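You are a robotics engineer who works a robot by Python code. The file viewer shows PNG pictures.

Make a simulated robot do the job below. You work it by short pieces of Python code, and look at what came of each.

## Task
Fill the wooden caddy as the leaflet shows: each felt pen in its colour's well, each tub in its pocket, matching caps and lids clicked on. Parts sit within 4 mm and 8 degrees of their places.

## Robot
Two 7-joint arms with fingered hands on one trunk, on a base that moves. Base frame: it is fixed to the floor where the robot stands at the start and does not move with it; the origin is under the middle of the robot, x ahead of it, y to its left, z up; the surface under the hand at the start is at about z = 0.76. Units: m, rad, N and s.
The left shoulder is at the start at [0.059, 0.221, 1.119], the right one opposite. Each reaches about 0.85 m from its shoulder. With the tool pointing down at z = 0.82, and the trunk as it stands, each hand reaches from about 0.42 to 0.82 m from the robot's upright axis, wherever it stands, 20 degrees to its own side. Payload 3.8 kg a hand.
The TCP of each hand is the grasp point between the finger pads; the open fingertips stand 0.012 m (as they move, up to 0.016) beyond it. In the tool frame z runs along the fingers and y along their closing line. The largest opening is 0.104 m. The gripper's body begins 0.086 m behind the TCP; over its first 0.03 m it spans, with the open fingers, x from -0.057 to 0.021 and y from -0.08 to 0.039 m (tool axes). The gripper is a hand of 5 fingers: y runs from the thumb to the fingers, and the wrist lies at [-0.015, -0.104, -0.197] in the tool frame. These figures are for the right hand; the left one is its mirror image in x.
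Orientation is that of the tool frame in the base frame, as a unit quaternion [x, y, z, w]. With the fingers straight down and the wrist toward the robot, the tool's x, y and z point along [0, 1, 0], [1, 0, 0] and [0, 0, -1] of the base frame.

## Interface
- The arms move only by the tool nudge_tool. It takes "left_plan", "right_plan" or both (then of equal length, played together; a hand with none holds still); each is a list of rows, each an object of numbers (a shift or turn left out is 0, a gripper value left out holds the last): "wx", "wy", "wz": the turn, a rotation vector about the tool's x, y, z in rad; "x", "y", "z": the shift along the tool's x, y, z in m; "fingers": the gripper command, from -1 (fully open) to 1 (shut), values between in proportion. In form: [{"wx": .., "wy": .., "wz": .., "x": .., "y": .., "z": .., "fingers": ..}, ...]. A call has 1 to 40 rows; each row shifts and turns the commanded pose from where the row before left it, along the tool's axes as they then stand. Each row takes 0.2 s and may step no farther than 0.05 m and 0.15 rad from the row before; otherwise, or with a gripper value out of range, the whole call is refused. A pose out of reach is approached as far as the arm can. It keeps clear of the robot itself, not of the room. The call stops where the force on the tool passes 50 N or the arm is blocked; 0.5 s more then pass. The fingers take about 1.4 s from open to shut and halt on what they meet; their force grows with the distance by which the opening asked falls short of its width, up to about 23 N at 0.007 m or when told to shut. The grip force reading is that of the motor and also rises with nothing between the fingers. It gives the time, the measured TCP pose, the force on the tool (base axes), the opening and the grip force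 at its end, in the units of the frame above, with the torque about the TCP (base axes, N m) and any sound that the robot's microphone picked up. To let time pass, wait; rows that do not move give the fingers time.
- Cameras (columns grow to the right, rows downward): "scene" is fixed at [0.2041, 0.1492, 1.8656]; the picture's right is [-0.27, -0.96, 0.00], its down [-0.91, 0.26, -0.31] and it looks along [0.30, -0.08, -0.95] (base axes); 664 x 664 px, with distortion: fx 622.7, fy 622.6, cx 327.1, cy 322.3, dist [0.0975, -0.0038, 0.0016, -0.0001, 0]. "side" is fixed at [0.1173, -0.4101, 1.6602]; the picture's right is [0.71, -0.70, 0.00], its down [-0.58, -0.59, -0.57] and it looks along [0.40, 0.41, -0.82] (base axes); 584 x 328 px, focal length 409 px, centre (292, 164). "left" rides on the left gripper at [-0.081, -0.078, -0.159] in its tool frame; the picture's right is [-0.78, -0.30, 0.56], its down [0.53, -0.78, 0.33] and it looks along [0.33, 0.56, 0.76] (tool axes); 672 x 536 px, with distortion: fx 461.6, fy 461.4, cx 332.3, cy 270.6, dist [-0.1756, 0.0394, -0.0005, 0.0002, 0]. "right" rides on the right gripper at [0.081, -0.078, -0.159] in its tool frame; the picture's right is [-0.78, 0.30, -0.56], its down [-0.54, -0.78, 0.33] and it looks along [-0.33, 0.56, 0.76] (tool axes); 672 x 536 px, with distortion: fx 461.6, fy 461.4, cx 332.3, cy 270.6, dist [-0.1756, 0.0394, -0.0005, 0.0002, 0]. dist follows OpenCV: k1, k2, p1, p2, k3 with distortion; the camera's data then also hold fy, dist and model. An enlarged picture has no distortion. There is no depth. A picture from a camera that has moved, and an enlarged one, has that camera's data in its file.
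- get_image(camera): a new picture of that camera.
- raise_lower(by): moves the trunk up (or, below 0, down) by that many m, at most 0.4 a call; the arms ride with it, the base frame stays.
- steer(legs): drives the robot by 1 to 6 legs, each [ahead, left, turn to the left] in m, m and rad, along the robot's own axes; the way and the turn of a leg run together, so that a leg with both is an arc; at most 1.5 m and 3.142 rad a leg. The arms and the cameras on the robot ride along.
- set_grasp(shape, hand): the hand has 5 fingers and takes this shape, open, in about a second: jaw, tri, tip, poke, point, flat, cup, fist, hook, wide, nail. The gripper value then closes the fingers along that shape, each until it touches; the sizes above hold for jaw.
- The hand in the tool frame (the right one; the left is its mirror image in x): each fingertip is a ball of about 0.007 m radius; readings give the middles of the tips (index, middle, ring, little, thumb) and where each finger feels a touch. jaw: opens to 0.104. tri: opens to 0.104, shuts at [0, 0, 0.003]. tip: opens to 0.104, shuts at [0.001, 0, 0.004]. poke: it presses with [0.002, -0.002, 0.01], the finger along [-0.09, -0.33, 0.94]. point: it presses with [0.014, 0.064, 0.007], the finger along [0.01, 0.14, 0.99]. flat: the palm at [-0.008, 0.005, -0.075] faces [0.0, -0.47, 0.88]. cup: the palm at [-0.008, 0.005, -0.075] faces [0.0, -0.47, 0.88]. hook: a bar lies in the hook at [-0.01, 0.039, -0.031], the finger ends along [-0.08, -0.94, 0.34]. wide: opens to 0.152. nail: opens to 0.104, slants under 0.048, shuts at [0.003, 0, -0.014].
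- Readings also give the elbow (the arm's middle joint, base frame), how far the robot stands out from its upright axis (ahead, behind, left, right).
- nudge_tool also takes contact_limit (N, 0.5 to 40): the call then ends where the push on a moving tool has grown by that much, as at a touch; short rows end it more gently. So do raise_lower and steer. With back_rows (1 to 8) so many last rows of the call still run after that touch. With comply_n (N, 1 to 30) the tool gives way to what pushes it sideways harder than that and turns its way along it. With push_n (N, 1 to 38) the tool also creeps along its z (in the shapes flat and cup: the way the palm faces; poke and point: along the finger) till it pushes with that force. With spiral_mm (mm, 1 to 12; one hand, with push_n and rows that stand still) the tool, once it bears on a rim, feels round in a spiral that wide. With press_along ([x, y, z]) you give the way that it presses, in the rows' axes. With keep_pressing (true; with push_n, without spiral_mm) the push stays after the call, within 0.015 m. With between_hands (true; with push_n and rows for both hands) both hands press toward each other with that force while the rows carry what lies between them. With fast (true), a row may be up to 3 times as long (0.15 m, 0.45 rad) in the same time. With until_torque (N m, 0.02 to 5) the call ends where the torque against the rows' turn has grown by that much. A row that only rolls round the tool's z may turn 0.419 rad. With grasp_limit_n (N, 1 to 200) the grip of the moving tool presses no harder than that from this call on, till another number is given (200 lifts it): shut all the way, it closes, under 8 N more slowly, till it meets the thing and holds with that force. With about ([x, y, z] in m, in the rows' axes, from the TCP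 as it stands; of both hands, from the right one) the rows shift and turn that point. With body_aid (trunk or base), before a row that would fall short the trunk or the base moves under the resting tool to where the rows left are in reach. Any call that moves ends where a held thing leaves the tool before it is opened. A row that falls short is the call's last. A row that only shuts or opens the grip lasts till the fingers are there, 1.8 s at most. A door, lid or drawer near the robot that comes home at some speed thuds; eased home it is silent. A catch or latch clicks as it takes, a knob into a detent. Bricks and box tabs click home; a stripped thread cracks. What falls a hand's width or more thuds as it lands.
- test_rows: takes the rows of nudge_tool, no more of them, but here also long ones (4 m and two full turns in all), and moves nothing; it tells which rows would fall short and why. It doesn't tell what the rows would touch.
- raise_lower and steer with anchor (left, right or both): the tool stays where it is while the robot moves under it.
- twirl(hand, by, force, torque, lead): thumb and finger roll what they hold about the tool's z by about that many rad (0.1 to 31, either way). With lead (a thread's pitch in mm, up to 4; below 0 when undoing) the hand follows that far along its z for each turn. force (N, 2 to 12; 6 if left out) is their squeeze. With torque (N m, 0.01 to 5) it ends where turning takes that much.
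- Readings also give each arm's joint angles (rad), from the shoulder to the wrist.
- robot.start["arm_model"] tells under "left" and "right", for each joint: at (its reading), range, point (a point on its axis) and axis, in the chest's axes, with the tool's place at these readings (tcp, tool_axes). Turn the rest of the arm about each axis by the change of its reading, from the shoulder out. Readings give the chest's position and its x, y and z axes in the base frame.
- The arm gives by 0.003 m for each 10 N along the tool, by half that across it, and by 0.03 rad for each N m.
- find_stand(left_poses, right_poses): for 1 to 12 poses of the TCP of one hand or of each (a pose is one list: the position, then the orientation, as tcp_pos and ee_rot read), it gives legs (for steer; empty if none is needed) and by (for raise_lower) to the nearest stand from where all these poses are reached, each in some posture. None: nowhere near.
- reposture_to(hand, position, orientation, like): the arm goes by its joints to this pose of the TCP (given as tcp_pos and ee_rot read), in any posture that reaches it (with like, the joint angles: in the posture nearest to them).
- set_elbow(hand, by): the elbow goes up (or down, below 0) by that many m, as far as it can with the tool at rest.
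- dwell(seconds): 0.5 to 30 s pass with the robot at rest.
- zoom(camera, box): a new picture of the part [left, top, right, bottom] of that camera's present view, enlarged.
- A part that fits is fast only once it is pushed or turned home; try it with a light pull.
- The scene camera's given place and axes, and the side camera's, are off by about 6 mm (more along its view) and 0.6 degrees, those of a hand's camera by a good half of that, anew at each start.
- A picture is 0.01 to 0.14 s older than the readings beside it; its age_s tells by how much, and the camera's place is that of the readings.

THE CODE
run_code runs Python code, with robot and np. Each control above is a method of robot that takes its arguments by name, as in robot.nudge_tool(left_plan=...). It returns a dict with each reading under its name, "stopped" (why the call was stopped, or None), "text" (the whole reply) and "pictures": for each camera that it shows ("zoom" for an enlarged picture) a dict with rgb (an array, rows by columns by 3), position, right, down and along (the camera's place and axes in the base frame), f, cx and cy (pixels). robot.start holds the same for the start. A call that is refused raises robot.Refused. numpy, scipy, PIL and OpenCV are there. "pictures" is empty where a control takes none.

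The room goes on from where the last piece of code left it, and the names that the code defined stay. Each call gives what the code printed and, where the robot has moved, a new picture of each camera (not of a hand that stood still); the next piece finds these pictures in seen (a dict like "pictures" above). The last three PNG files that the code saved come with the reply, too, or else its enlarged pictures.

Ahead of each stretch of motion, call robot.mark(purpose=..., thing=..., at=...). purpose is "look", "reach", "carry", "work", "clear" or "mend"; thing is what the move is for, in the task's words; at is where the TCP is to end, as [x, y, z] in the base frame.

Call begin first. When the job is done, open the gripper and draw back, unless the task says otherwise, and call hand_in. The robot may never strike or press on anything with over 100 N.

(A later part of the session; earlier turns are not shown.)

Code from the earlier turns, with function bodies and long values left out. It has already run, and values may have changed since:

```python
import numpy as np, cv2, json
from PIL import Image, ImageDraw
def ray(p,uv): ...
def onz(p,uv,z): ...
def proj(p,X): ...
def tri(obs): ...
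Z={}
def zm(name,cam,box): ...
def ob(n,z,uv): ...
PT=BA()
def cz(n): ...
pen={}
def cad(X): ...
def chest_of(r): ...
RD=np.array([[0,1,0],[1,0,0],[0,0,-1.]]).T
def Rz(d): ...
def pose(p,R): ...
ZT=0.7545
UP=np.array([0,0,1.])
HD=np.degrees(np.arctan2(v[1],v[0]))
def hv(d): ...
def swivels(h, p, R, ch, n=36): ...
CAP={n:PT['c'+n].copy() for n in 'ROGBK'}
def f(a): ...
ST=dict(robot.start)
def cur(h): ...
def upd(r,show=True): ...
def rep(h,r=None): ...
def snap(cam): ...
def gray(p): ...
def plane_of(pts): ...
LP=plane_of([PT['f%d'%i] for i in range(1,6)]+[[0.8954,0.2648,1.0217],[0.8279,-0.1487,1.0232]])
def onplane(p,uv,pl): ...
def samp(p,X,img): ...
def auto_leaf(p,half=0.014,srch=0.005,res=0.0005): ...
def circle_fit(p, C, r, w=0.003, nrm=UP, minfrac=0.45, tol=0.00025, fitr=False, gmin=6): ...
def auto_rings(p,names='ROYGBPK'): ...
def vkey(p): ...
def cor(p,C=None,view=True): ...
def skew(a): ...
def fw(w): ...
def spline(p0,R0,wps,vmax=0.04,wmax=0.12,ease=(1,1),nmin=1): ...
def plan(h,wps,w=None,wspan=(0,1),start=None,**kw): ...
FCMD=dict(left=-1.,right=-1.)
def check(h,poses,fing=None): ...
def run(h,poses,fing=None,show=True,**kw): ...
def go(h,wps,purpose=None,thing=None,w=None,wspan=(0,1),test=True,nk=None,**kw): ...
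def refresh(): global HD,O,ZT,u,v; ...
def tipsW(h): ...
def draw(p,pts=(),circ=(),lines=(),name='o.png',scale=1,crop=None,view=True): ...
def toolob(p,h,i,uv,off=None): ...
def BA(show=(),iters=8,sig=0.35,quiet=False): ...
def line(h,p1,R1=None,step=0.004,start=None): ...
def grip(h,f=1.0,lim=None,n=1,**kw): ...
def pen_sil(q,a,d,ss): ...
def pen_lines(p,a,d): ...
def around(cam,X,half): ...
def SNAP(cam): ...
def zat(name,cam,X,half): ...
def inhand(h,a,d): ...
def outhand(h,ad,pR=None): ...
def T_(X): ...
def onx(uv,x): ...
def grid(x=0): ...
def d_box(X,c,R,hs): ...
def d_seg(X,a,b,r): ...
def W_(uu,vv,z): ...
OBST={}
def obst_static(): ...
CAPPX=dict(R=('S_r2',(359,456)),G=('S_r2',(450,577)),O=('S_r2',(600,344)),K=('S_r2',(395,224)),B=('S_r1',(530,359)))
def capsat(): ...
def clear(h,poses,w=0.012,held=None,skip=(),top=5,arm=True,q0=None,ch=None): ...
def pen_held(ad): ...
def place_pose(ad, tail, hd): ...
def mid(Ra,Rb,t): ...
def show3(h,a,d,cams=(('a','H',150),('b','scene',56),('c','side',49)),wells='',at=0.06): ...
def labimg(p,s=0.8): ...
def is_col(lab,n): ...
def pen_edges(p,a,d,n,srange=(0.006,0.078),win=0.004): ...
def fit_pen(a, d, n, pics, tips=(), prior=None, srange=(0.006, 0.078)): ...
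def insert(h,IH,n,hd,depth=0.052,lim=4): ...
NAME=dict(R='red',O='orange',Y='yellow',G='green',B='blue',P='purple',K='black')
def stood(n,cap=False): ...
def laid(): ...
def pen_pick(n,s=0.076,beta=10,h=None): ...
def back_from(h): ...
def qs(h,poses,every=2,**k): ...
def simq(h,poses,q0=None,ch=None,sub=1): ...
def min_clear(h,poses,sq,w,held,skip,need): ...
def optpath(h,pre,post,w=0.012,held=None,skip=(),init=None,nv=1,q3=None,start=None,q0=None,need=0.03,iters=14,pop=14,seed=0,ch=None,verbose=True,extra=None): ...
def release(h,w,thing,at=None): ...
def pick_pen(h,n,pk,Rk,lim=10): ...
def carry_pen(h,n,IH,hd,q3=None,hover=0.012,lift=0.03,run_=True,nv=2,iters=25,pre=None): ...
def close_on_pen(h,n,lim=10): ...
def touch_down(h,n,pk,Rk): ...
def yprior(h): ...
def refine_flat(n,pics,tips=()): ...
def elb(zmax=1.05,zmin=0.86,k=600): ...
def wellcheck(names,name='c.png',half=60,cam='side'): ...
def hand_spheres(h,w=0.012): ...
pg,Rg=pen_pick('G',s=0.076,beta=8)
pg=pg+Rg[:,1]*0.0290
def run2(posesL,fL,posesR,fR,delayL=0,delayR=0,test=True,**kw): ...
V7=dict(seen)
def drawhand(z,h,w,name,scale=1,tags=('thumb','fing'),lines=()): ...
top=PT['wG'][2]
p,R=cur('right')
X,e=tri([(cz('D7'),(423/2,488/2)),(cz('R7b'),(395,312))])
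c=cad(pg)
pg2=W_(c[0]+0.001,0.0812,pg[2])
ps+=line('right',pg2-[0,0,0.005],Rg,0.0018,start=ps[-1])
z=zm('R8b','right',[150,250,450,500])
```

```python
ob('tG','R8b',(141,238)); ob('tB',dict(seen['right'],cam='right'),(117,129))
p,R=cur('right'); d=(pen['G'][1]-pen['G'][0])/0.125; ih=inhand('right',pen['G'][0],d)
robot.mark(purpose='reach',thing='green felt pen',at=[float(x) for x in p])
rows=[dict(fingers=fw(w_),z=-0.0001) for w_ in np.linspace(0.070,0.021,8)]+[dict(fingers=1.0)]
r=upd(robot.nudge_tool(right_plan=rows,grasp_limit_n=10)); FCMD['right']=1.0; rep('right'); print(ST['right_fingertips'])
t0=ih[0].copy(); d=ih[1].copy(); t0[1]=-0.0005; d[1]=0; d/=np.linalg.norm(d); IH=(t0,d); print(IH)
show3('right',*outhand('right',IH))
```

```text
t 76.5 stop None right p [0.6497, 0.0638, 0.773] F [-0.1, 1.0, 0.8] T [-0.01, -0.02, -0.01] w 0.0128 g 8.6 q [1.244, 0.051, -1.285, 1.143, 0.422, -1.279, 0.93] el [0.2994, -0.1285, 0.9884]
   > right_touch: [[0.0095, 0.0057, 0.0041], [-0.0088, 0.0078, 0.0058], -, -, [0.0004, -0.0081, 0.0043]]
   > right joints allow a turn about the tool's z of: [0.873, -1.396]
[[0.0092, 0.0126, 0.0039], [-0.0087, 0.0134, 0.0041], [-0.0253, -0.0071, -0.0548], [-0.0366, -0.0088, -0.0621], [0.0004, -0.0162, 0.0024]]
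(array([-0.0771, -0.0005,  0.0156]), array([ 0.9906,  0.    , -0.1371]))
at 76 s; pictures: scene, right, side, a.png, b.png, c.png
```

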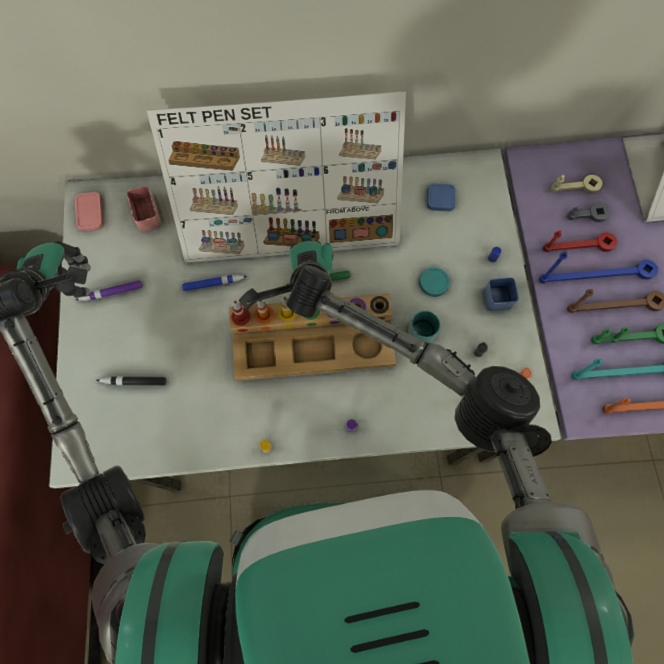

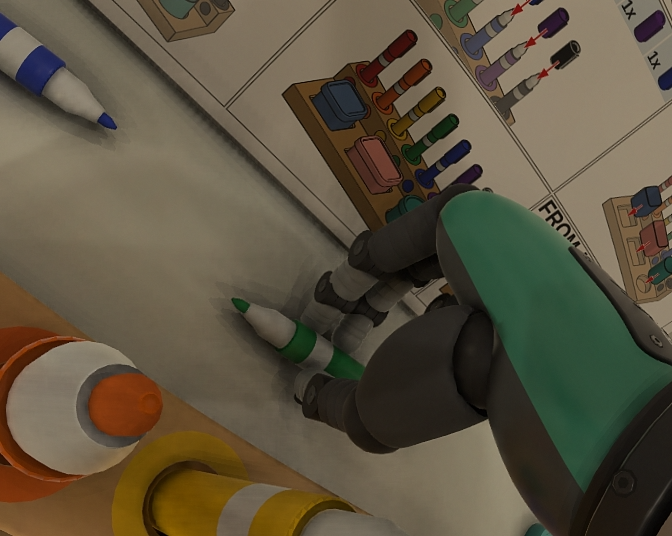

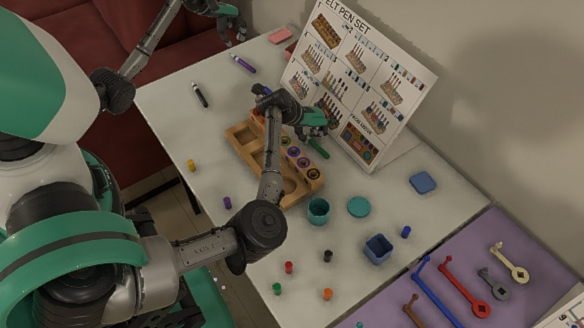

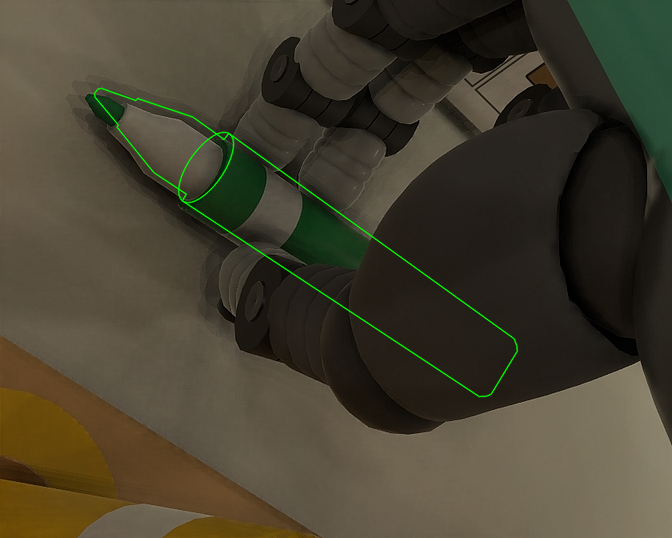

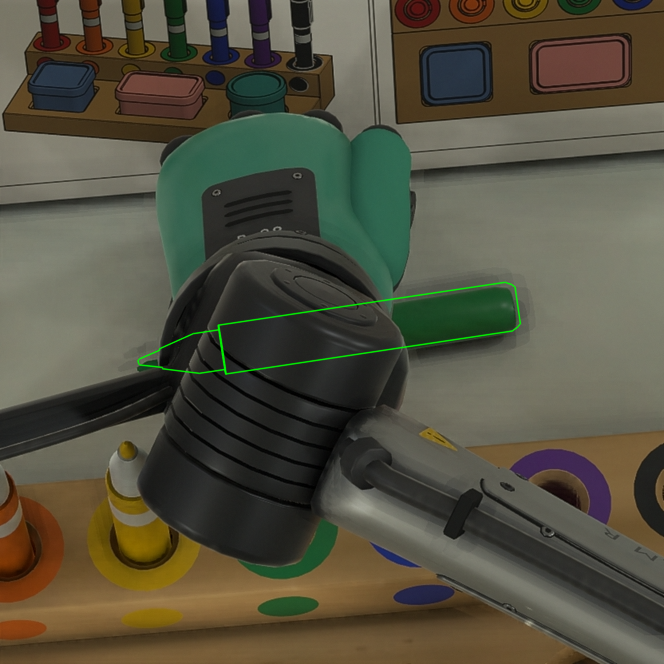

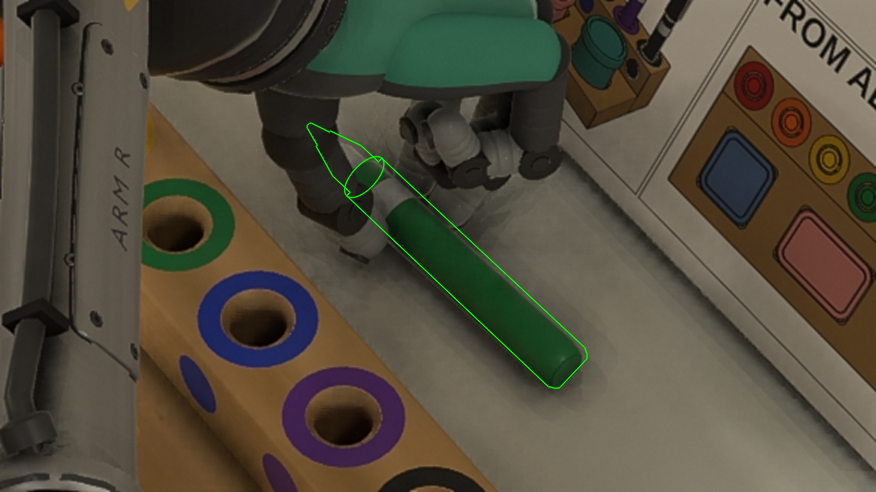

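```python
BA(quiet=True); refresh()
IH=(IH[0]+[0,-0.0008,0],IH[1])
wps=carry_pen('right','G',IH,HD+21,lift=0.06)
```

```text
left [ 2.2 -1.4 -6. ] [ 0.11 -0.14  0.21] +- [0.5 0.5 0.7]
right [ 0.8 -0.7 -2.8] [-0.25 -0.36  0.26] +- [0.7 0.9 0.8]
n 290 median mm 0.1 bad [('tG', 'side', 1.7), ('lB', 'right', 1.7), ('tP', 'scene', 1.3), ('tY', 'left', 1.5)] tool []
view corr max mm 0.9
table z 0.7603 well top 0.8173 HD -9.43
   cost 28.1 via [[0.629, 0.069, 0.879], [0.594, 0.067, 0.926]]
23 rows; every row is in reach | model: err 0.0000 margin 0.14 min elbow z 0.837 min wrist z 0.861 q end [ 0.4   0.05 -1.02  1.66 -1.18 -1.29  2.86]
   clear mm: ['block-curl 8 @19', 'block-fing 14 @19', 'penY-thumb 14 @17', 'deck-curl 19 @19', 'deck-palm 20 @19', 'block-thumb 23 @19']
     0 [ 1.26  0.05 -1.27  1.15  0.44 -1.3   0.92] el [ 0.3  -0.13  0.99] e 0.0000
     4 [ 1.23  0.21 -1.14  1.46  0.44 -1.31  1.08] el [ 0.29 -0.18  0.99] e 0.0000
     8 [ 1.    0.37 -1.05  1.72  0.2  -1.07  1.46] el [ 0.23 -0.21  0.94] e 0.0000
     12 [ 0.74  0.36 -0.95  1.89 -0.31 -1.02  1.91] el [ 0.18 -0.2   0.89] e 0.0000
     16 [ 0.54  0.19 -0.94  1.91 -0.83 -1.18  2.32] el [ 0.15 -0.14  0.85] e 0.0000
     20 [ 0.42  0.04 -1.01  1.74 -1.15 -1.31  2.76] el [ 0.13 -0.09  0.84] e 0.0000
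     22 [ 0.4   0.05 -1.02  1.66 -1.18 -1.29  2.86] el [ 0.12 -0.09  0.84] e 0.0000
   clear mm: ['block-HELD 12 @17', 'penY-thumb 20 @17', 'penY-HELD 26 @16']
t 81.1 stop None right p [0.563, 0.0803, 0.909] F [0.2, -0.5, -0.4] T [0.03, 0.04, -0.02] w 0.0121 g 9.6 q [0.415, 0.03, -0.991, 1.81, -1.133, -1.332, 2.679] el [0.1292, -0.0882, 0.8368]
   > right_touch: [[0.0086, 0.0086, 0.0047], [-0.0096, 0.0088, 0.0055], -, -, [0.0006, -0.007, 0.0029]]
   > right joints allow a turn about the tool's z of: [0.698, -2.793]
   err mm [-2.5  0.4  1.3] deg [ 0.16 -0.04  0.14]
at 81 s; pictures: scene, right, side, a.png, b.png, c.png
```

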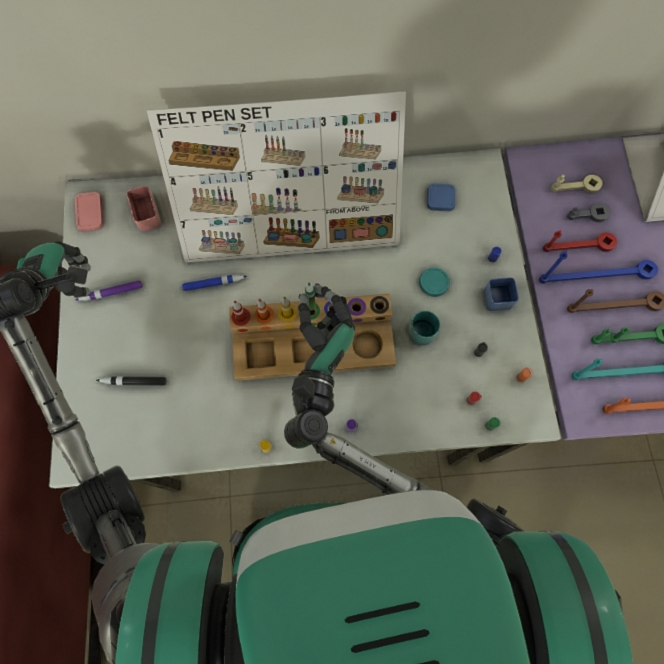

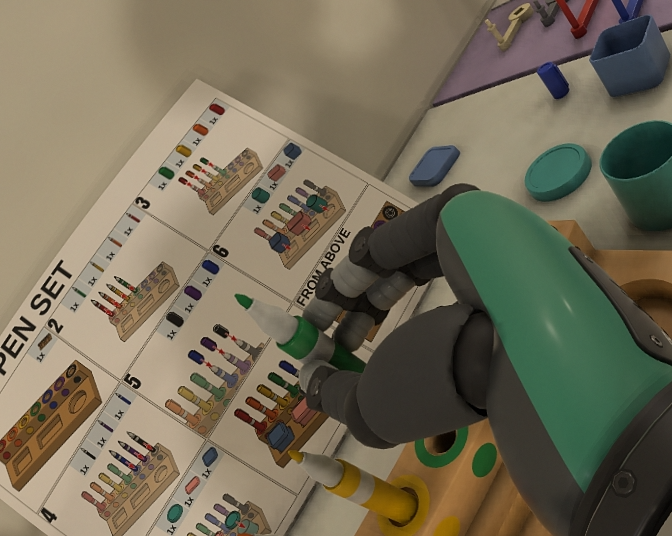

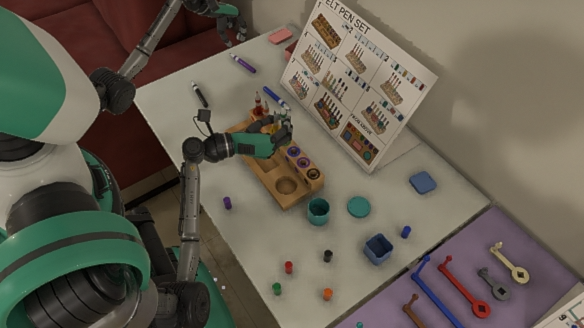

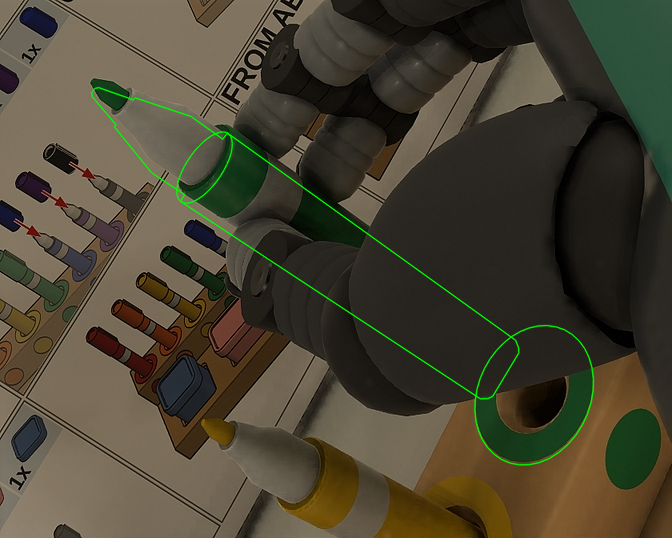

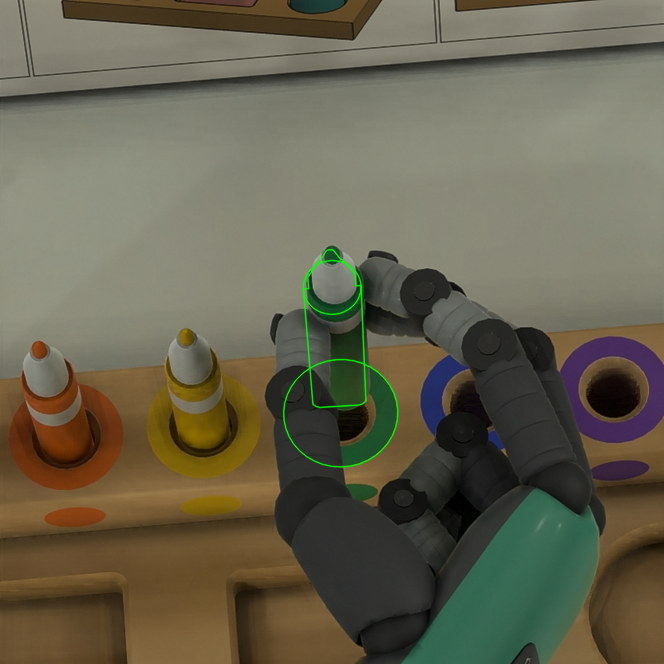

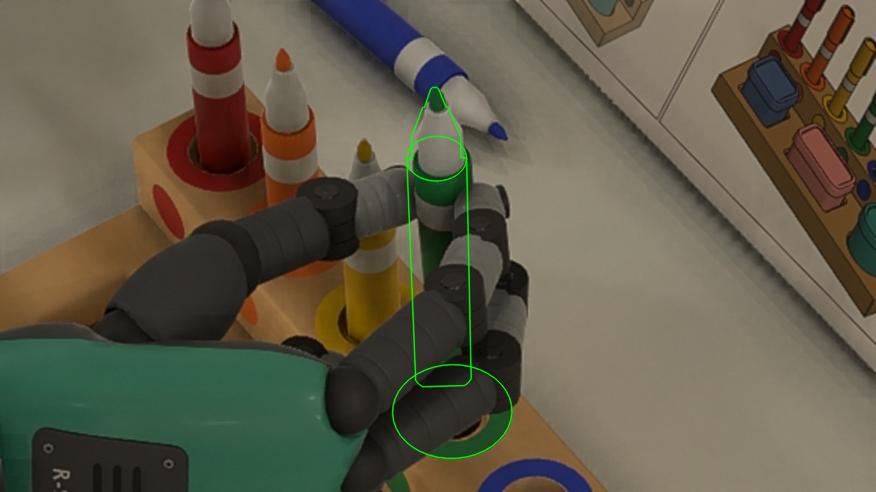

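```python
for k in seen: seen[k]['cam']=k
V8=dict(seen); print(auto_leaf(V8['right']),auto_rings(V8['right'],'G')); ob('lT',V8['right'],(557,170)); BA(quiet=True); refresh()
def linep(pts,sig=0.0004):
    rr=[ray(cor(p),x) for p,x in pts]
    def fn(aa,dd):
        o_=[]
        for o,w in rr: c=np.cross(dd,w); o_.append((aa-o)@c/np.linalg.norm(c)/sig)
        return o_
    return fn
a,d=outhand('right',IH)
for nm,z,sc in (('b',Z['h_b'],2),('c',Z['h_c'],2.5)):
    c=proj(cor(z),a+d*0.06)[0]; draw(z,name=nm+'.png',scale=sc*1.5,crop=[c[0]-70,c[1]-110,c[0]+70,c[1]+110],pts=[a,a+d*0.0975,a+d*0.125]); print(nm,[int(c[0]-70),int(c[1]-110)],sc*1.5)
```

```text
23 []
left [ 2.2 -1.3 -6.2] [ 0.11 -0.14  0.24] +- [0.5 0.5 0.6]
right [ 1.3 -0.7 -3. ] [-0.32 -0.43  0.25] +- [0.6 0.7 0.7]
n 314 median mm 0.1 bad [('tG', 'side', 1.7), ('lB', 'right', 1.7), ('tP', 'scene', 1.3), ('tY', 'left', 1.5), ('lT', 'right', 1.8)] tool []
view corr max mm 0.9
table z 0.7604 well top 0.8174 HD -9.47
b [264, 224] 3.0
c [222, 56] 3.75
at 81 s; pictures: b.png, c.png
```

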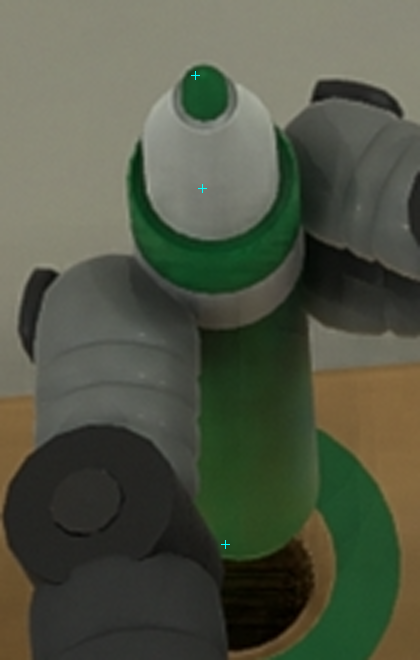

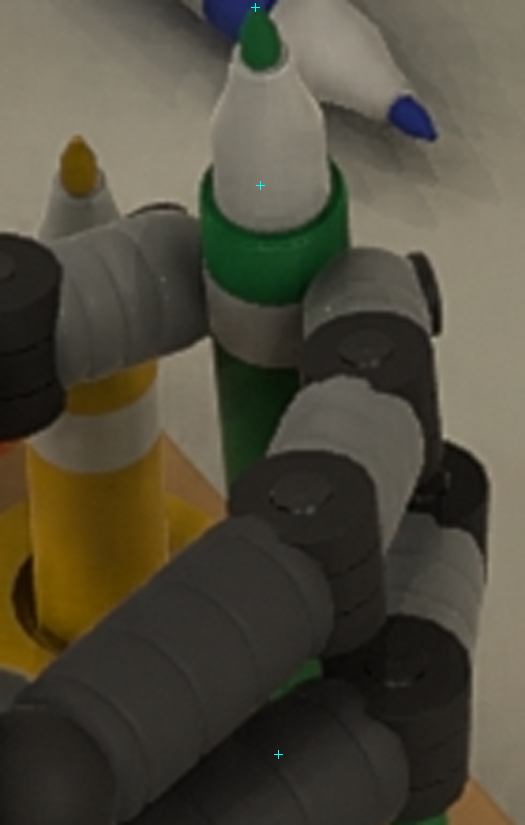

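```python
cb=lambda x,y:(Z['h_b'],np.array([(x+.5)/3-.5+264,(y+.5)/3-.5+224])); cc=lambda x,y:(Z['h_c'],np.array([(x+.5)/3.75-.5+222,(y+.5)/3.75-.5+56]))
a,d=fit_pen(a,d,'G',[],[(Z['h_a'],(93,81)),cb(204,74),cc(257,12)],prior=linep([cb(215,200),cb(237,480),cc(275,230),cc(296,460)],0.0002))
print('tail-well mm',(a-PT['wG'])*1000,'axis',d,'in hand',inhand('right',a,d)); IH=inhand('right',a,d)
ps=[place_pose(IH,PT['wG']+[0,0,z],HD+20) for z in np.linspace(0.004,-0.052,8)]; check('right',ps); clear('right',ps,w=0.024)
r=insert('right',IH,'G',HD+20)
show3('right',*outhand('right',IH),cams=(('b','scene',56),('c','side',49)),wells='G')
```

```text
pen fit: lines [] max res 0.5 shift mm [ 1.7 -1.6  0.3  4.   0.8]
tail-well mm [ 2.1659 -1.7939 13.56  ] axis [-0.0391  0.0104  0.9992] in hand (array([-0.0761,  0.002 ,  0.0192]), array([ 0.9849, -0.0207, -0.1716]))
8 rows; every row is in reach | model: err 0.0001 margin 0.17 min elbow z 0.836 min wrist z 0.865 q end [ 0.39  0.02 -1.01  1.65 -1.17 -1.31  2.83]
   clear mm: ['block-fing 9 @7', 'penY-thumb 9 @2', 'block-curl 9 @7', 'deck-curl 15 @7', 'block-thumb 18 @7']
t 84.6 stop stopped in row 14 (right hand): the force on the tool changed by as much as was asked; the commanded pose now lies on the row's line, as far along as the tool got right p [0.5645, 0.0821, 0.8477] F [-0.3, -0.6, 0.0] T [-0.06, -0.04, 0.0] w 0.012 g 9.5 q [0.391, 0.024, -1.007, 1.662, -1.168, -1.312, 2.82] el [0.1214, -0.0834, 0.8373]
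   > right_touch: [[0.0089, 0.0089, 0.0038], [-0.0096, 0.0082, 0.0048], -, -, [0.0012, -0.0072, 0.0039]]
   > right joints allow a turn about the tool's z of: [0.873, -6.283]
   > stopped in row 14 (right hand): the force on the tool changed by as much as was asked; the commanded pose now lies on the row's line, as far along as the tool got
   err mm [0.6 0.7 4. ] deg [-0.18 -0.31  0.1 ]
   tail rel. well mm [  1.    0.5 -48. ]
at 85 s; pictures: scene, right, side, b.png, c.png
```

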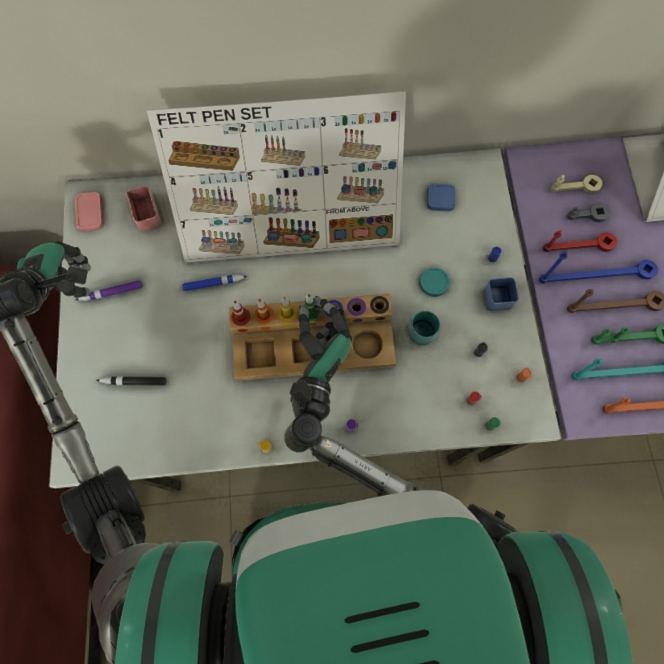

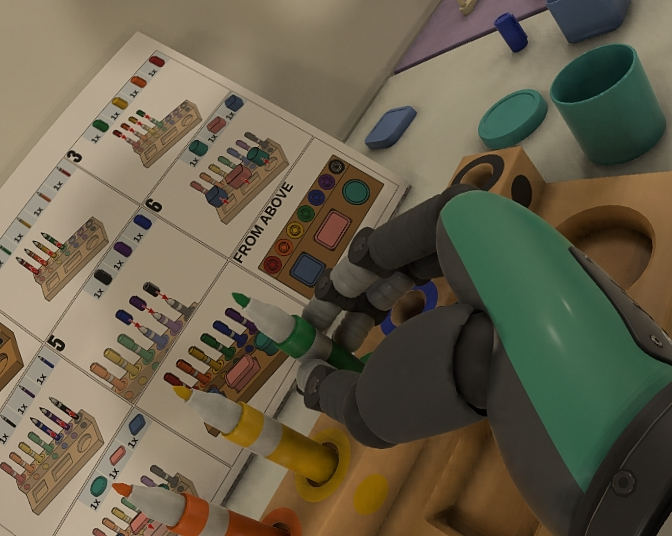

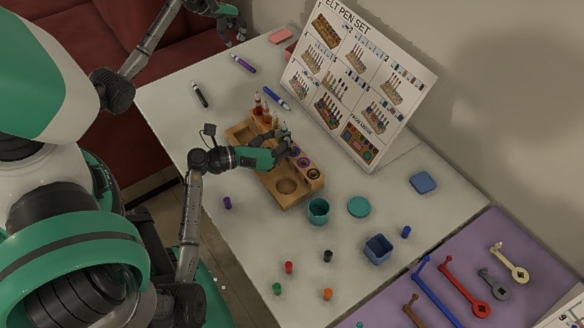

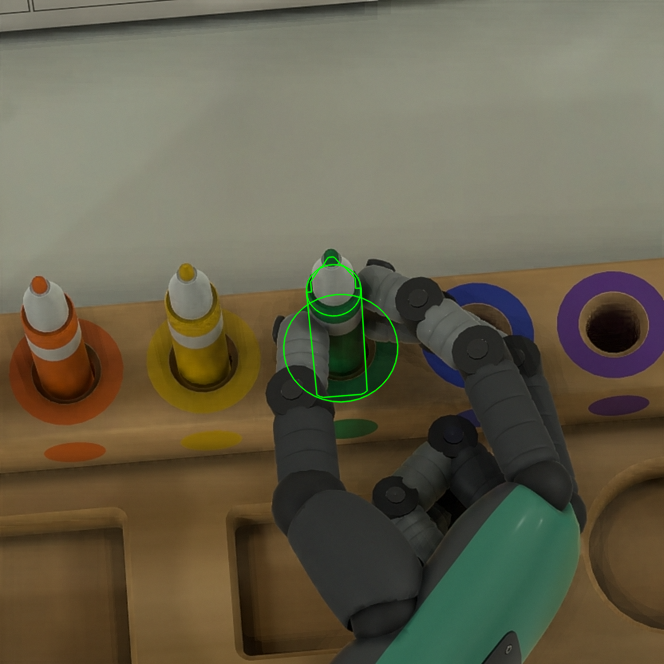

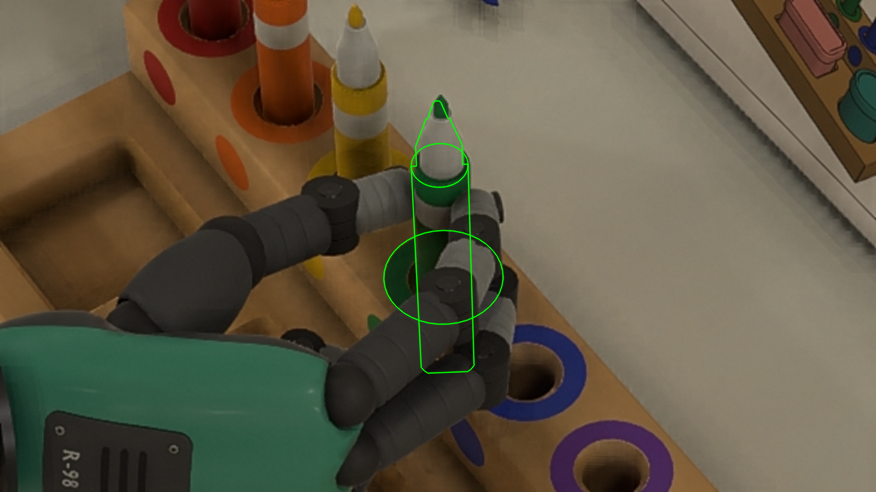

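```python
stood('G'); capsat()
zc=PT['cK'][2]; print('cap top',zc,zc-ZT)
for n in 'YP': CAP[n]=onz(cz('S_capYP'),CAPPX[n][1],zc)
for n in CAP: OBST['cap'+n]=('seg',CAP[n]-[0,0,0.03],CAP[n]-[0,0,0.005],0.0087)
print(CAP)
ch=chest_of(ST); CH=0.037; GD=0.014   # grip 14 mm under the top
def cap_pick(n,hd):
    R=Rz(hd)@RD; return CAP[n]-[0,0,GD-0.0045]-R[:,1]*0.001,R
for n,hds in dict(Y=(20,41,60),R=(25,38),O=(50,65),G=(30,45,100),P=(20,30),K=(45,),B=(45,-30)).items():
    for hd in hds:
        p,R=cap_pick(n,hd); b=swivels('right',p,R,ch); fs=robot.find_stand(right_poses=[pose(p,R)])
        print(n,hd,f(b),None if b is None else (b[0].round(2),b[2][3].round(2)),fs['text'].replace('\n',' '))
for n in 'ROYGBPK': print(n,[f(swivels('right',PT['w'+n]+[0,0,0.115],Rz(hd)@RD,ch)) for hd in (-10,10,25,40,55)])
```

```text
cap top 0.7959776978634568 0.035537383065878614
{'R': array([ 0.3489, -0.1607,  0.796 ]), 'O': array([ 0.3662, -0.2622,  0.796 ]), 'G': array([ 0.2975, -0.1782,  0.796 ]), 'B': array([ 0.6051, -0.2919,  0.796 ]), 'K': array([ 0.4302, -0.2037,  0.796 ]), 'Y': array([0.3594, 0.2161, 0.796 ]), 'P': array([0.3559, 0.0629, 0.796 ])}
Y 20 0.39 (array([ 0.71,  0.15, -1.35,  2.09,  0.08, -1.61,  0.89]), array([ 0.19, -0.13,  0.87])) legs: [] by: 0.0
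Y 41 0.40 (array([ 0.31,  0.04, -1.01,  2.11,  0.07, -1.5 ,  0.12]), array([ 0.1 , -0.08,  0.83])) legs: [] by: 0.0
Y 60 0.45 (array([ 0.47,  0.12, -1.  ,  2.06,  0.43, -1.45, -0.1 ]), array([ 0.13, -0.12,  0.84])) legs: [] by: 0.0
R 25 0.15 (array([-0.22,  0.73,  0.14,  2.36,  0.91, -1.24, -0.23]), array([-0.06, -0.26,  0.91])) legs: [] by: 0.0
R 38 0.22 (array([-0.17,  0.87,  0.12,  2.29,  1.14, -1.19, -0.44]), array([-0.05, -0.3 ,  0.93])) legs: [] by: 0.0
O 50 0.59 (array([-0.06,  1.12,  0.1 ,  1.92,  1.61, -1.16, -0.93]), array([-0.02, -0.34,  0.99])) legs: [] by: 0.0
O 65 0.70 (array([ 0.17,  1.2 , -0.14,  1.82,  1.77, -1.25, -1.19]), array([ 0.01, -0.35,  1.01])) legs: [] by: 0.0
G 30 0.08 (array([-0.61,  0.91,  0.43,  2.43,  1.15, -1.02, -0.35]), array([-0.11, -0.29,  0.98])) legs: [] by: 0.0
G 45 0.17 (array([-0.45,  0.86,  0.38,  2.34,  1.31, -1.2 , -0.69]), array([-0.09, -0.29,  0.95])) legs: [] by: 0.0
G 100 0.47 (array([ 0.31,  1.29, -0.42,  2.04,  1.85, -1.38, -1.5 ]), array([ 0.02, -0.36,  1.03])) legs: [] by: 0.0
P 20 0.10 (array([ 0.01,  0.23, -0.65,  2.42,  0.  , -1.51,  0.13]), array([ 0.01, -0.13,  0.83])) legs: [] by: 0.0
P 30 0.11 (array([ 0.08,  0.31, -0.62,  2.4 ,  0.2 , -1.48,  0.03]), array([ 0.02, -0.15,  0.83])) legs: [] by: 0.0
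K 45 0.61 (array([ 0.31,  0.9 , -0.18,  1.9 ,  1.32, -1.24, -0.66]), array([ 0.04, -0.32,  0.94])) legs: [] by: 0.0
B 45 0.74 (array([ 1.56,  0.7 , -1.69,  0.78, -0.87,  0.98,  1.93]), array([ 0.23, -0.3 ,  1.07])) legs: [[0.075, 0.0, 0.0]] by: -0.1
B -30 0.84 (array([ 1.01,  0.73, -0.84,  1.39,  0.56, -1.17,  0.82]), array([ 0.18, -0.3 ,  0.98])) legs: [] by: -0.1
R ['0.25', '0.35', '0.39', '0.43', '0.45']
O ['0.39', '0.47', '0.51', '0.56', '0.59']
Y ['0.37', '0.54', '0.63', '0.70', '0.72']
G ['0.37', '0.54', '0.65', '0.83', '0.85']
B ['0.38', '0.56', '0.66', '0.82', '0.92']
P ['0.41', '0.58', '0.70', '0.77', '0.88']
K ['0.44', '0.61', '0.66', '0.75', '0.86']
at 85 s; pictures: scene, side
```

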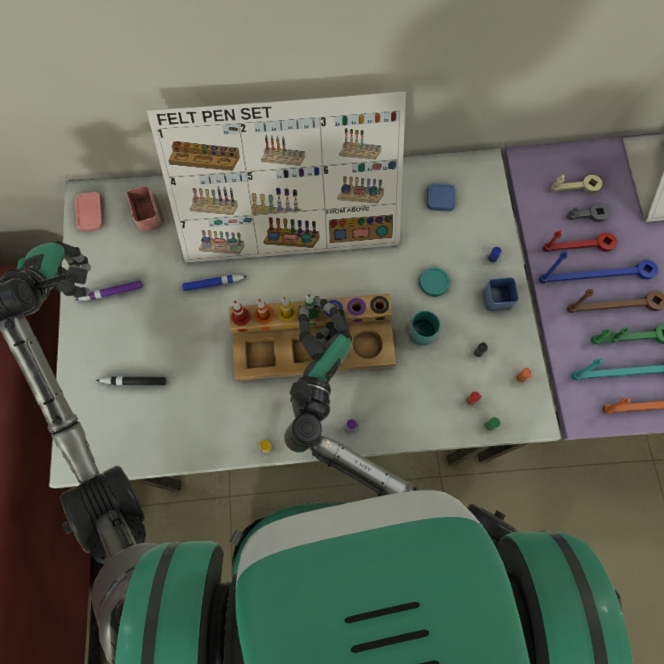

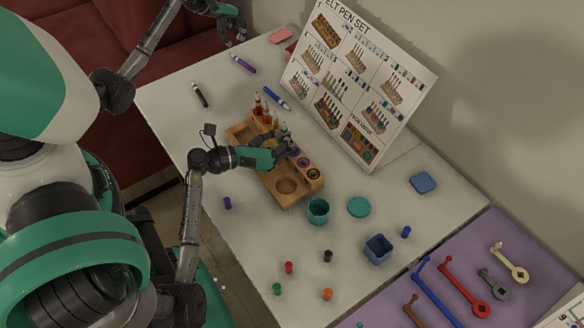

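```python
CH=0.036
p0,R0,hh=back_from('right'); pc,Rc=cap_pick('Y',41)
wps=optpath('right',[(p0-hh*0.03+[0,0,0.012],R0)],[(pc+[0,0,0.06],Rc),(pc+[0,0,0.035],Rc)],w=0.026,nv=1,iters=25,extra=elb(1.02,0.86))
poses,fi=plan('right',wps); ok=check('right',poses+[(pc,Rc)]); c=clear('right',poses,w=0.026); qs('right',poses,3)
if ok and c>0.003:
    release('right',0.026,'green felt pen')
    r=go('right',wps,'reach','yellow cap',test=False,w=0.036,wspan=(0.3,0.6))
```

```text
cost 30.6 via [[0.484, 0.12, 0.848]]
25 rows; every row is in reach | model: err 0.0000 margin 0.20 min elbow z 0.831 min wrist z 0.873 q end [ 0.96  0.28 -1.44  2.11  0.42 -1.35  0.73]
   clear mm: ['penG-fing 6 @0', 'penG-thumb 7 @0', 'capY-thumb 16 @23', 'capY-fing 16 @23', 'penY-thumb 16 @0']
     0 [ 0.37  0.05 -1.01  1.71 -1.17 -1.33  2.8 ] el [ 0.11 -0.09  0.83] e 0.0000
     3 [ 0.31  0.22 -1.08  1.95 -1.11 -1.28  2.57] el [ 0.08 -0.13  0.83] e 0.0000
     6 [ 0.36  0.35 -1.11  2.07 -0.9  -1.17  2.25] el [ 0.09 -0.17  0.84] e 0.0000
     9 [ 0.46  0.42 -1.14  2.17 -0.61 -1.16  1.88] el [ 0.11 -0.2   0.86] e 0.0000
     12 [ 0.59  0.46 -1.2   2.26 -0.31 -1.2   1.55] el [ 0.13 -0.21  0.87] e 0.0000
     15 [ 0.74  0.45 -1.26  2.29 -0.01 -1.28  1.25] el [ 0.17 -0.22  0.89] e 0.0000
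     18 [ 0.9   0.37 -1.3   2.26  0.27 -1.37  0.98] el [ 0.21 -0.2   0.91] e 0.0000
     21 [ 1.03  0.24 -1.34  2.19  0.52 -1.48  0.75] el [ 0.25 -0.17  0.93] e 0.0000
     23 [ 1.    0.26 -1.39  2.15  0.49 -1.43  0.73] el [ 0.24 -0.18  0.93] e 0.0000
   opened 0.0261 None None
t 91.4 stop None right p [0.3577, 0.2159, 0.822] F [-0.2, -0.1, 0.0] T [0.04, -0.01, -0.02] w 0.0353 g 0.1 q [0.997, 0.255, -1.386, 2.159, 0.485, -1.436, 0.733] el [0.2388, -0.1758, 0.9277]
   > right joints allow a turn about the tool's z of: [0.873, -3.665]
   err mm [-1.   0.5  0.5] deg [ 0.15  0.06 -0.03]
at 91 s; pictures: scene, right, side
```

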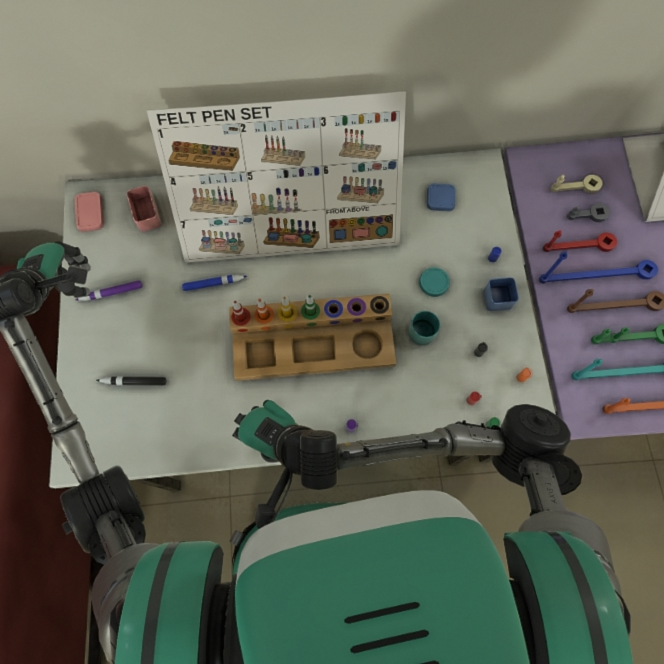

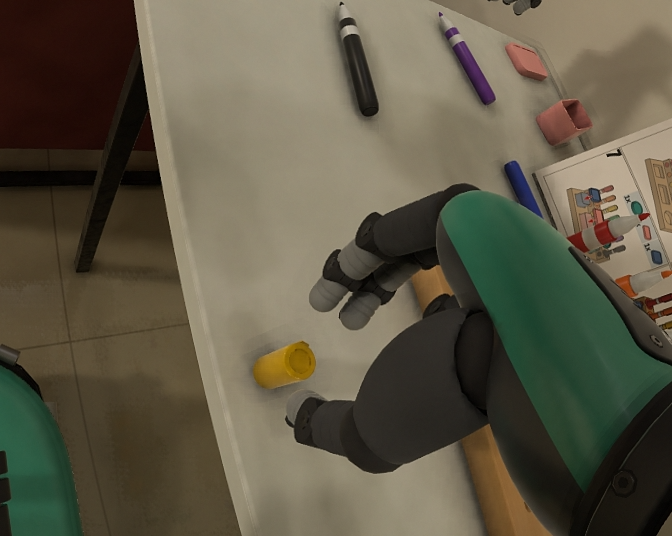

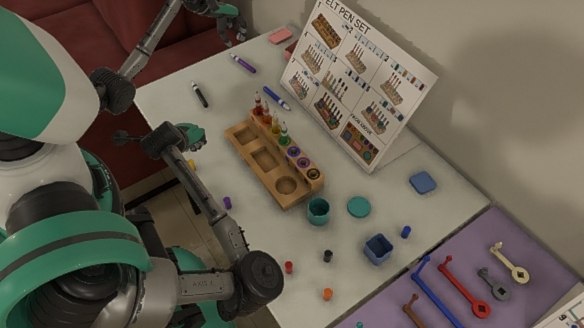

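```python
CR=0.0086
def cap_lines(p,top,d=UP):
    q=cor(p); w=top-q['position']; n=np.cross(d,w); n/=np.linalg.norm(n); m=np.cross(d,n); t=np.linspace(0,2*np.pi,40); c=CR*(np.cos(t)[:,None]*n+np.sin(t)[:,None]*m)
    return [top+c,top-d*CH+c,[top+n*CR,top-d*CH+n*CR],[top-n*CR,top-d*CH-n*CR]]
z=zat('hc','right',CAP['Y']-[0,0,0.015],70); draw(z,lines=cap_lines(z,CAP['Y']),name='a.png')
c=(PT['wO']+PT['wY'])/2+[0,0,0.05]
z=zat('S_tips','scene',c,56); draw(z,pts=[PT['w'+n]+[0,0,0.078] for n in 'ROYG'],name='b.png',scale=2,crop=[40,200,640,420])
z=zat('D_tips','side',c+[0,0,0.02],56); draw(z,pts=[PT['w'+n]+[0,0,0.078] for n in 'ROYG'],name='c.png',scale=3,crop=[150,0,440,328])
```

```text
at 91 s; pictures: a.png, b.png, c.png
```

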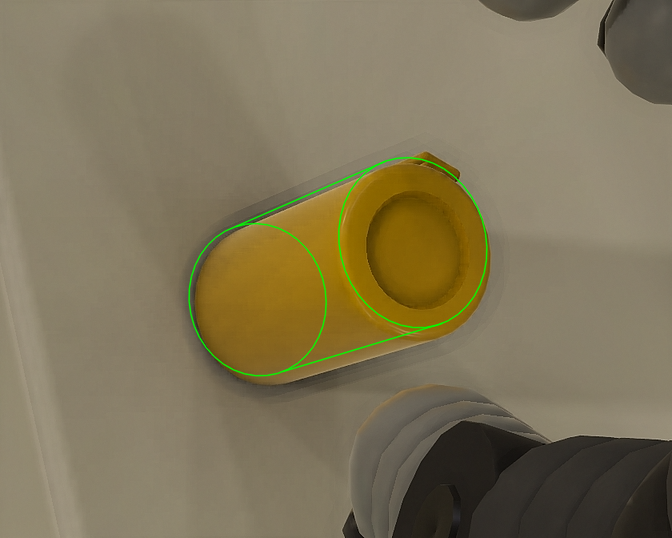

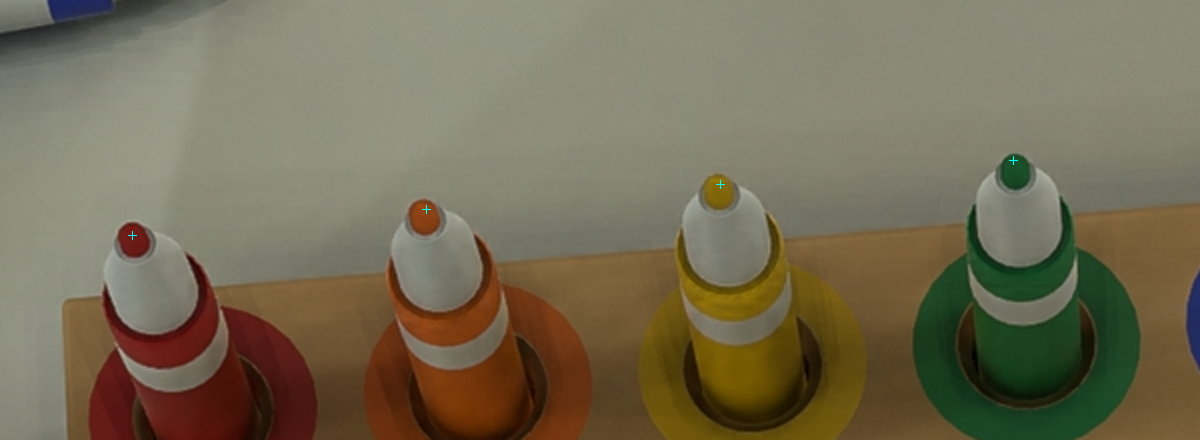

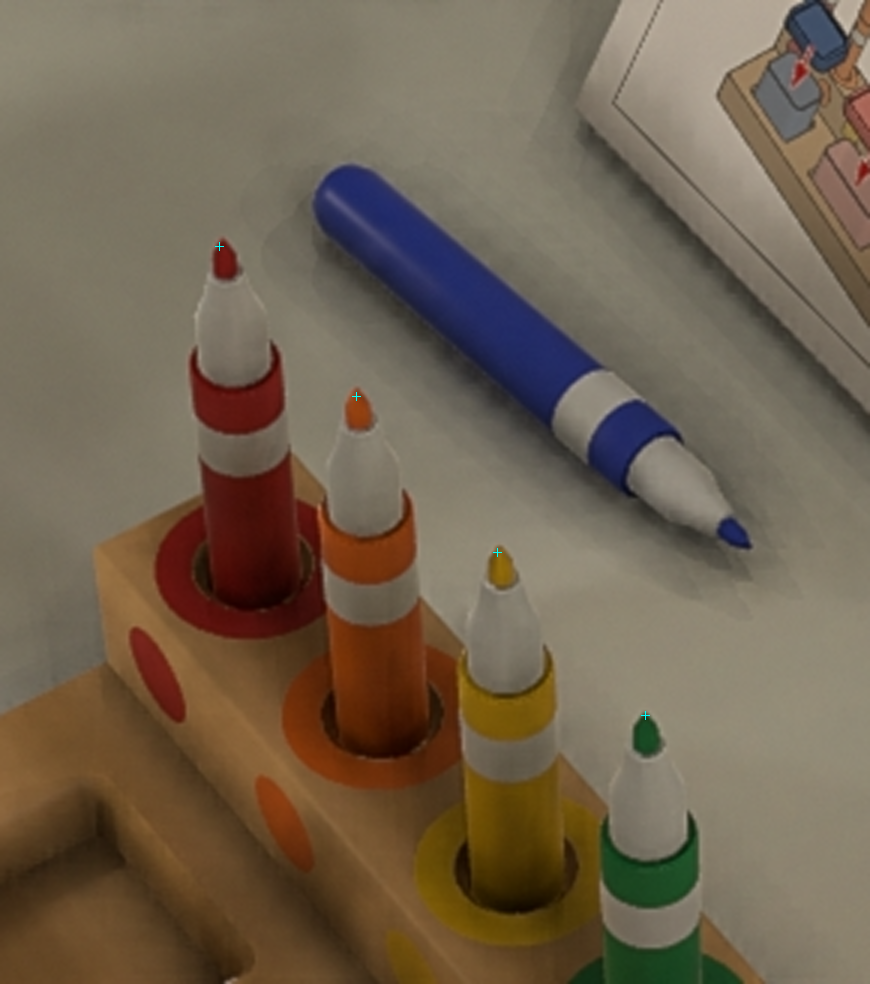

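```python
GD=0.016
def cap_pick(n,hd):
    R=Rz(hd)@RD; return CAP[n]-[0,0,GD-0.0045]-R[:,1]*0.0012,R
def settle(h,p,R,tol=0.0012):
    p0,_=cur(h)
    return np.linalg.norm(p0-p)<tol
def cap_held(ih): s=np.linspace(0.006,0.03,4); return (ih[0]-np.outer(s,ih[1]),np.full(4,0.009))
def cap_pose(ih,top,hd):
    d=ih[1]; n=np.array([0,1.,0])-d*d[1]; n/=np.linalg.norm(n); A=np.array([d,n,np.cross(d,n)]).T; hh=hv(hd); R=np.array([UP,hh,np.cross(UP,hh)]).T@A.T
    return np.array(top)-R@ih[0],R
def grip_cap(h,n,hd,lim=15):
    pc,Rc=cap_pick(n,hd); robot.mark(purpose='reach',thing=NAME[n]+' cap',at=[float(x) for x in pc])
    ps,_=spline(*cur(h),[(pc,Rc)],vmax=0.012); run(h,ps)
    p,R=cur(h); off=R.T@(pc-p); print('   offset in tool mm',(off*1000).round(1))
    if np.abs(off[:2]).max()>0.0018: run(h,[(pc,Rc)])
    top=inhand(h,CAP[n],UP); r=grip(h,1.0,lim=lim)
    t=top[0].copy(); t[0]=0; t[1]=0.001
    return 0.008<r[h+'_width']<0.02 and r[h+'_gripper_force']>lim*0.6,(t,top[1])
CAP['Y']=(CAP['Y']+2*onz(cz('hc'),(416,250),zc))/3; print(CAP['Y'])
ok,IC=grip_cap('right','Y',41); print(ok,IC)
t,d=outhand('right',IC); z=zat('hc','right',t-[0,0,0.015],80); draw(z,lines=cap_lines(z,t,d),name='a.png')
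```

```text
[0.3593 0.2155 0.796 ]
t 92.9 stop None right p [0.3593, 0.2126, 0.7848] F [1.0, 0.2, 1.7] T [0.0, 0.0, -0.02] w 0.0353 g 0.0 q [0.948, 0.284, -1.436, 2.108, 0.419, -1.344, 0.723] el [0.2252, -0.1817, 0.9177]
   > right joints allow a turn about the tool's z of: [1.047, -3.491]
   err mm [ 0.9 -2.1  0.3] deg [ 0.05  0.1  -0.18]
   offset in tool mm [2.2 0.7 0.3]
t 93.4 stop None right p [0.3586, 0.2164, 0.7842] F [0.0, -0.2, -0.1] T [-0.01, 0.0, -0.01] w 0.0353 g 0.2 q [0.946, 0.278, -1.438, 2.105, 0.412, -1.347, 0.726] el [0.225, -0.1818, 0.9158]
   > right joints allow a turn about the tool's z of: [1.047, -3.316]
   err mm [ 0.2  1.7 -0.3] deg [ 0.05  0.1  -0.18]
t 94.9 stop None right p [0.3586, 0.2163, 0.7843] F [0.1, -0.3, 0.3] T [0.0, -0.02, 0.02] w 0.0087 g 10.9 q [0.946, 0.278, -1.438, 2.105, 0.414, -1.347, 0.726] el [0.225, -0.1818, 0.9158]
   > left_mean force: [0.08, 0.03, -0.01]
   > right_mean force: [0.2, 0.09, 0.07]
   > right_touch: [[0.0047, 0.0044, 0.0039], [-0.0059, 0.0066, 0.0047], -, -, [-0.0013, -0.0105, 0.0033]]
   > right joints allow a turn about the tool's z of: [1.047, -3.316]
   tips [[0.0087, 0.0082, 0.0052], [-0.009, 0.0104, 0.0044], [-0.0243, -0.0061, -0.0576], [-0.0363, -0.0081, -0.0633], [0.0006, -0.0145, 0.0027]]
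True (array([ 0.    ,  0.001 , -0.0118]), array([ 0.0018, -0.0008, -1.    ]))
at 95 s; pictures: scene, right, side, a.png
```

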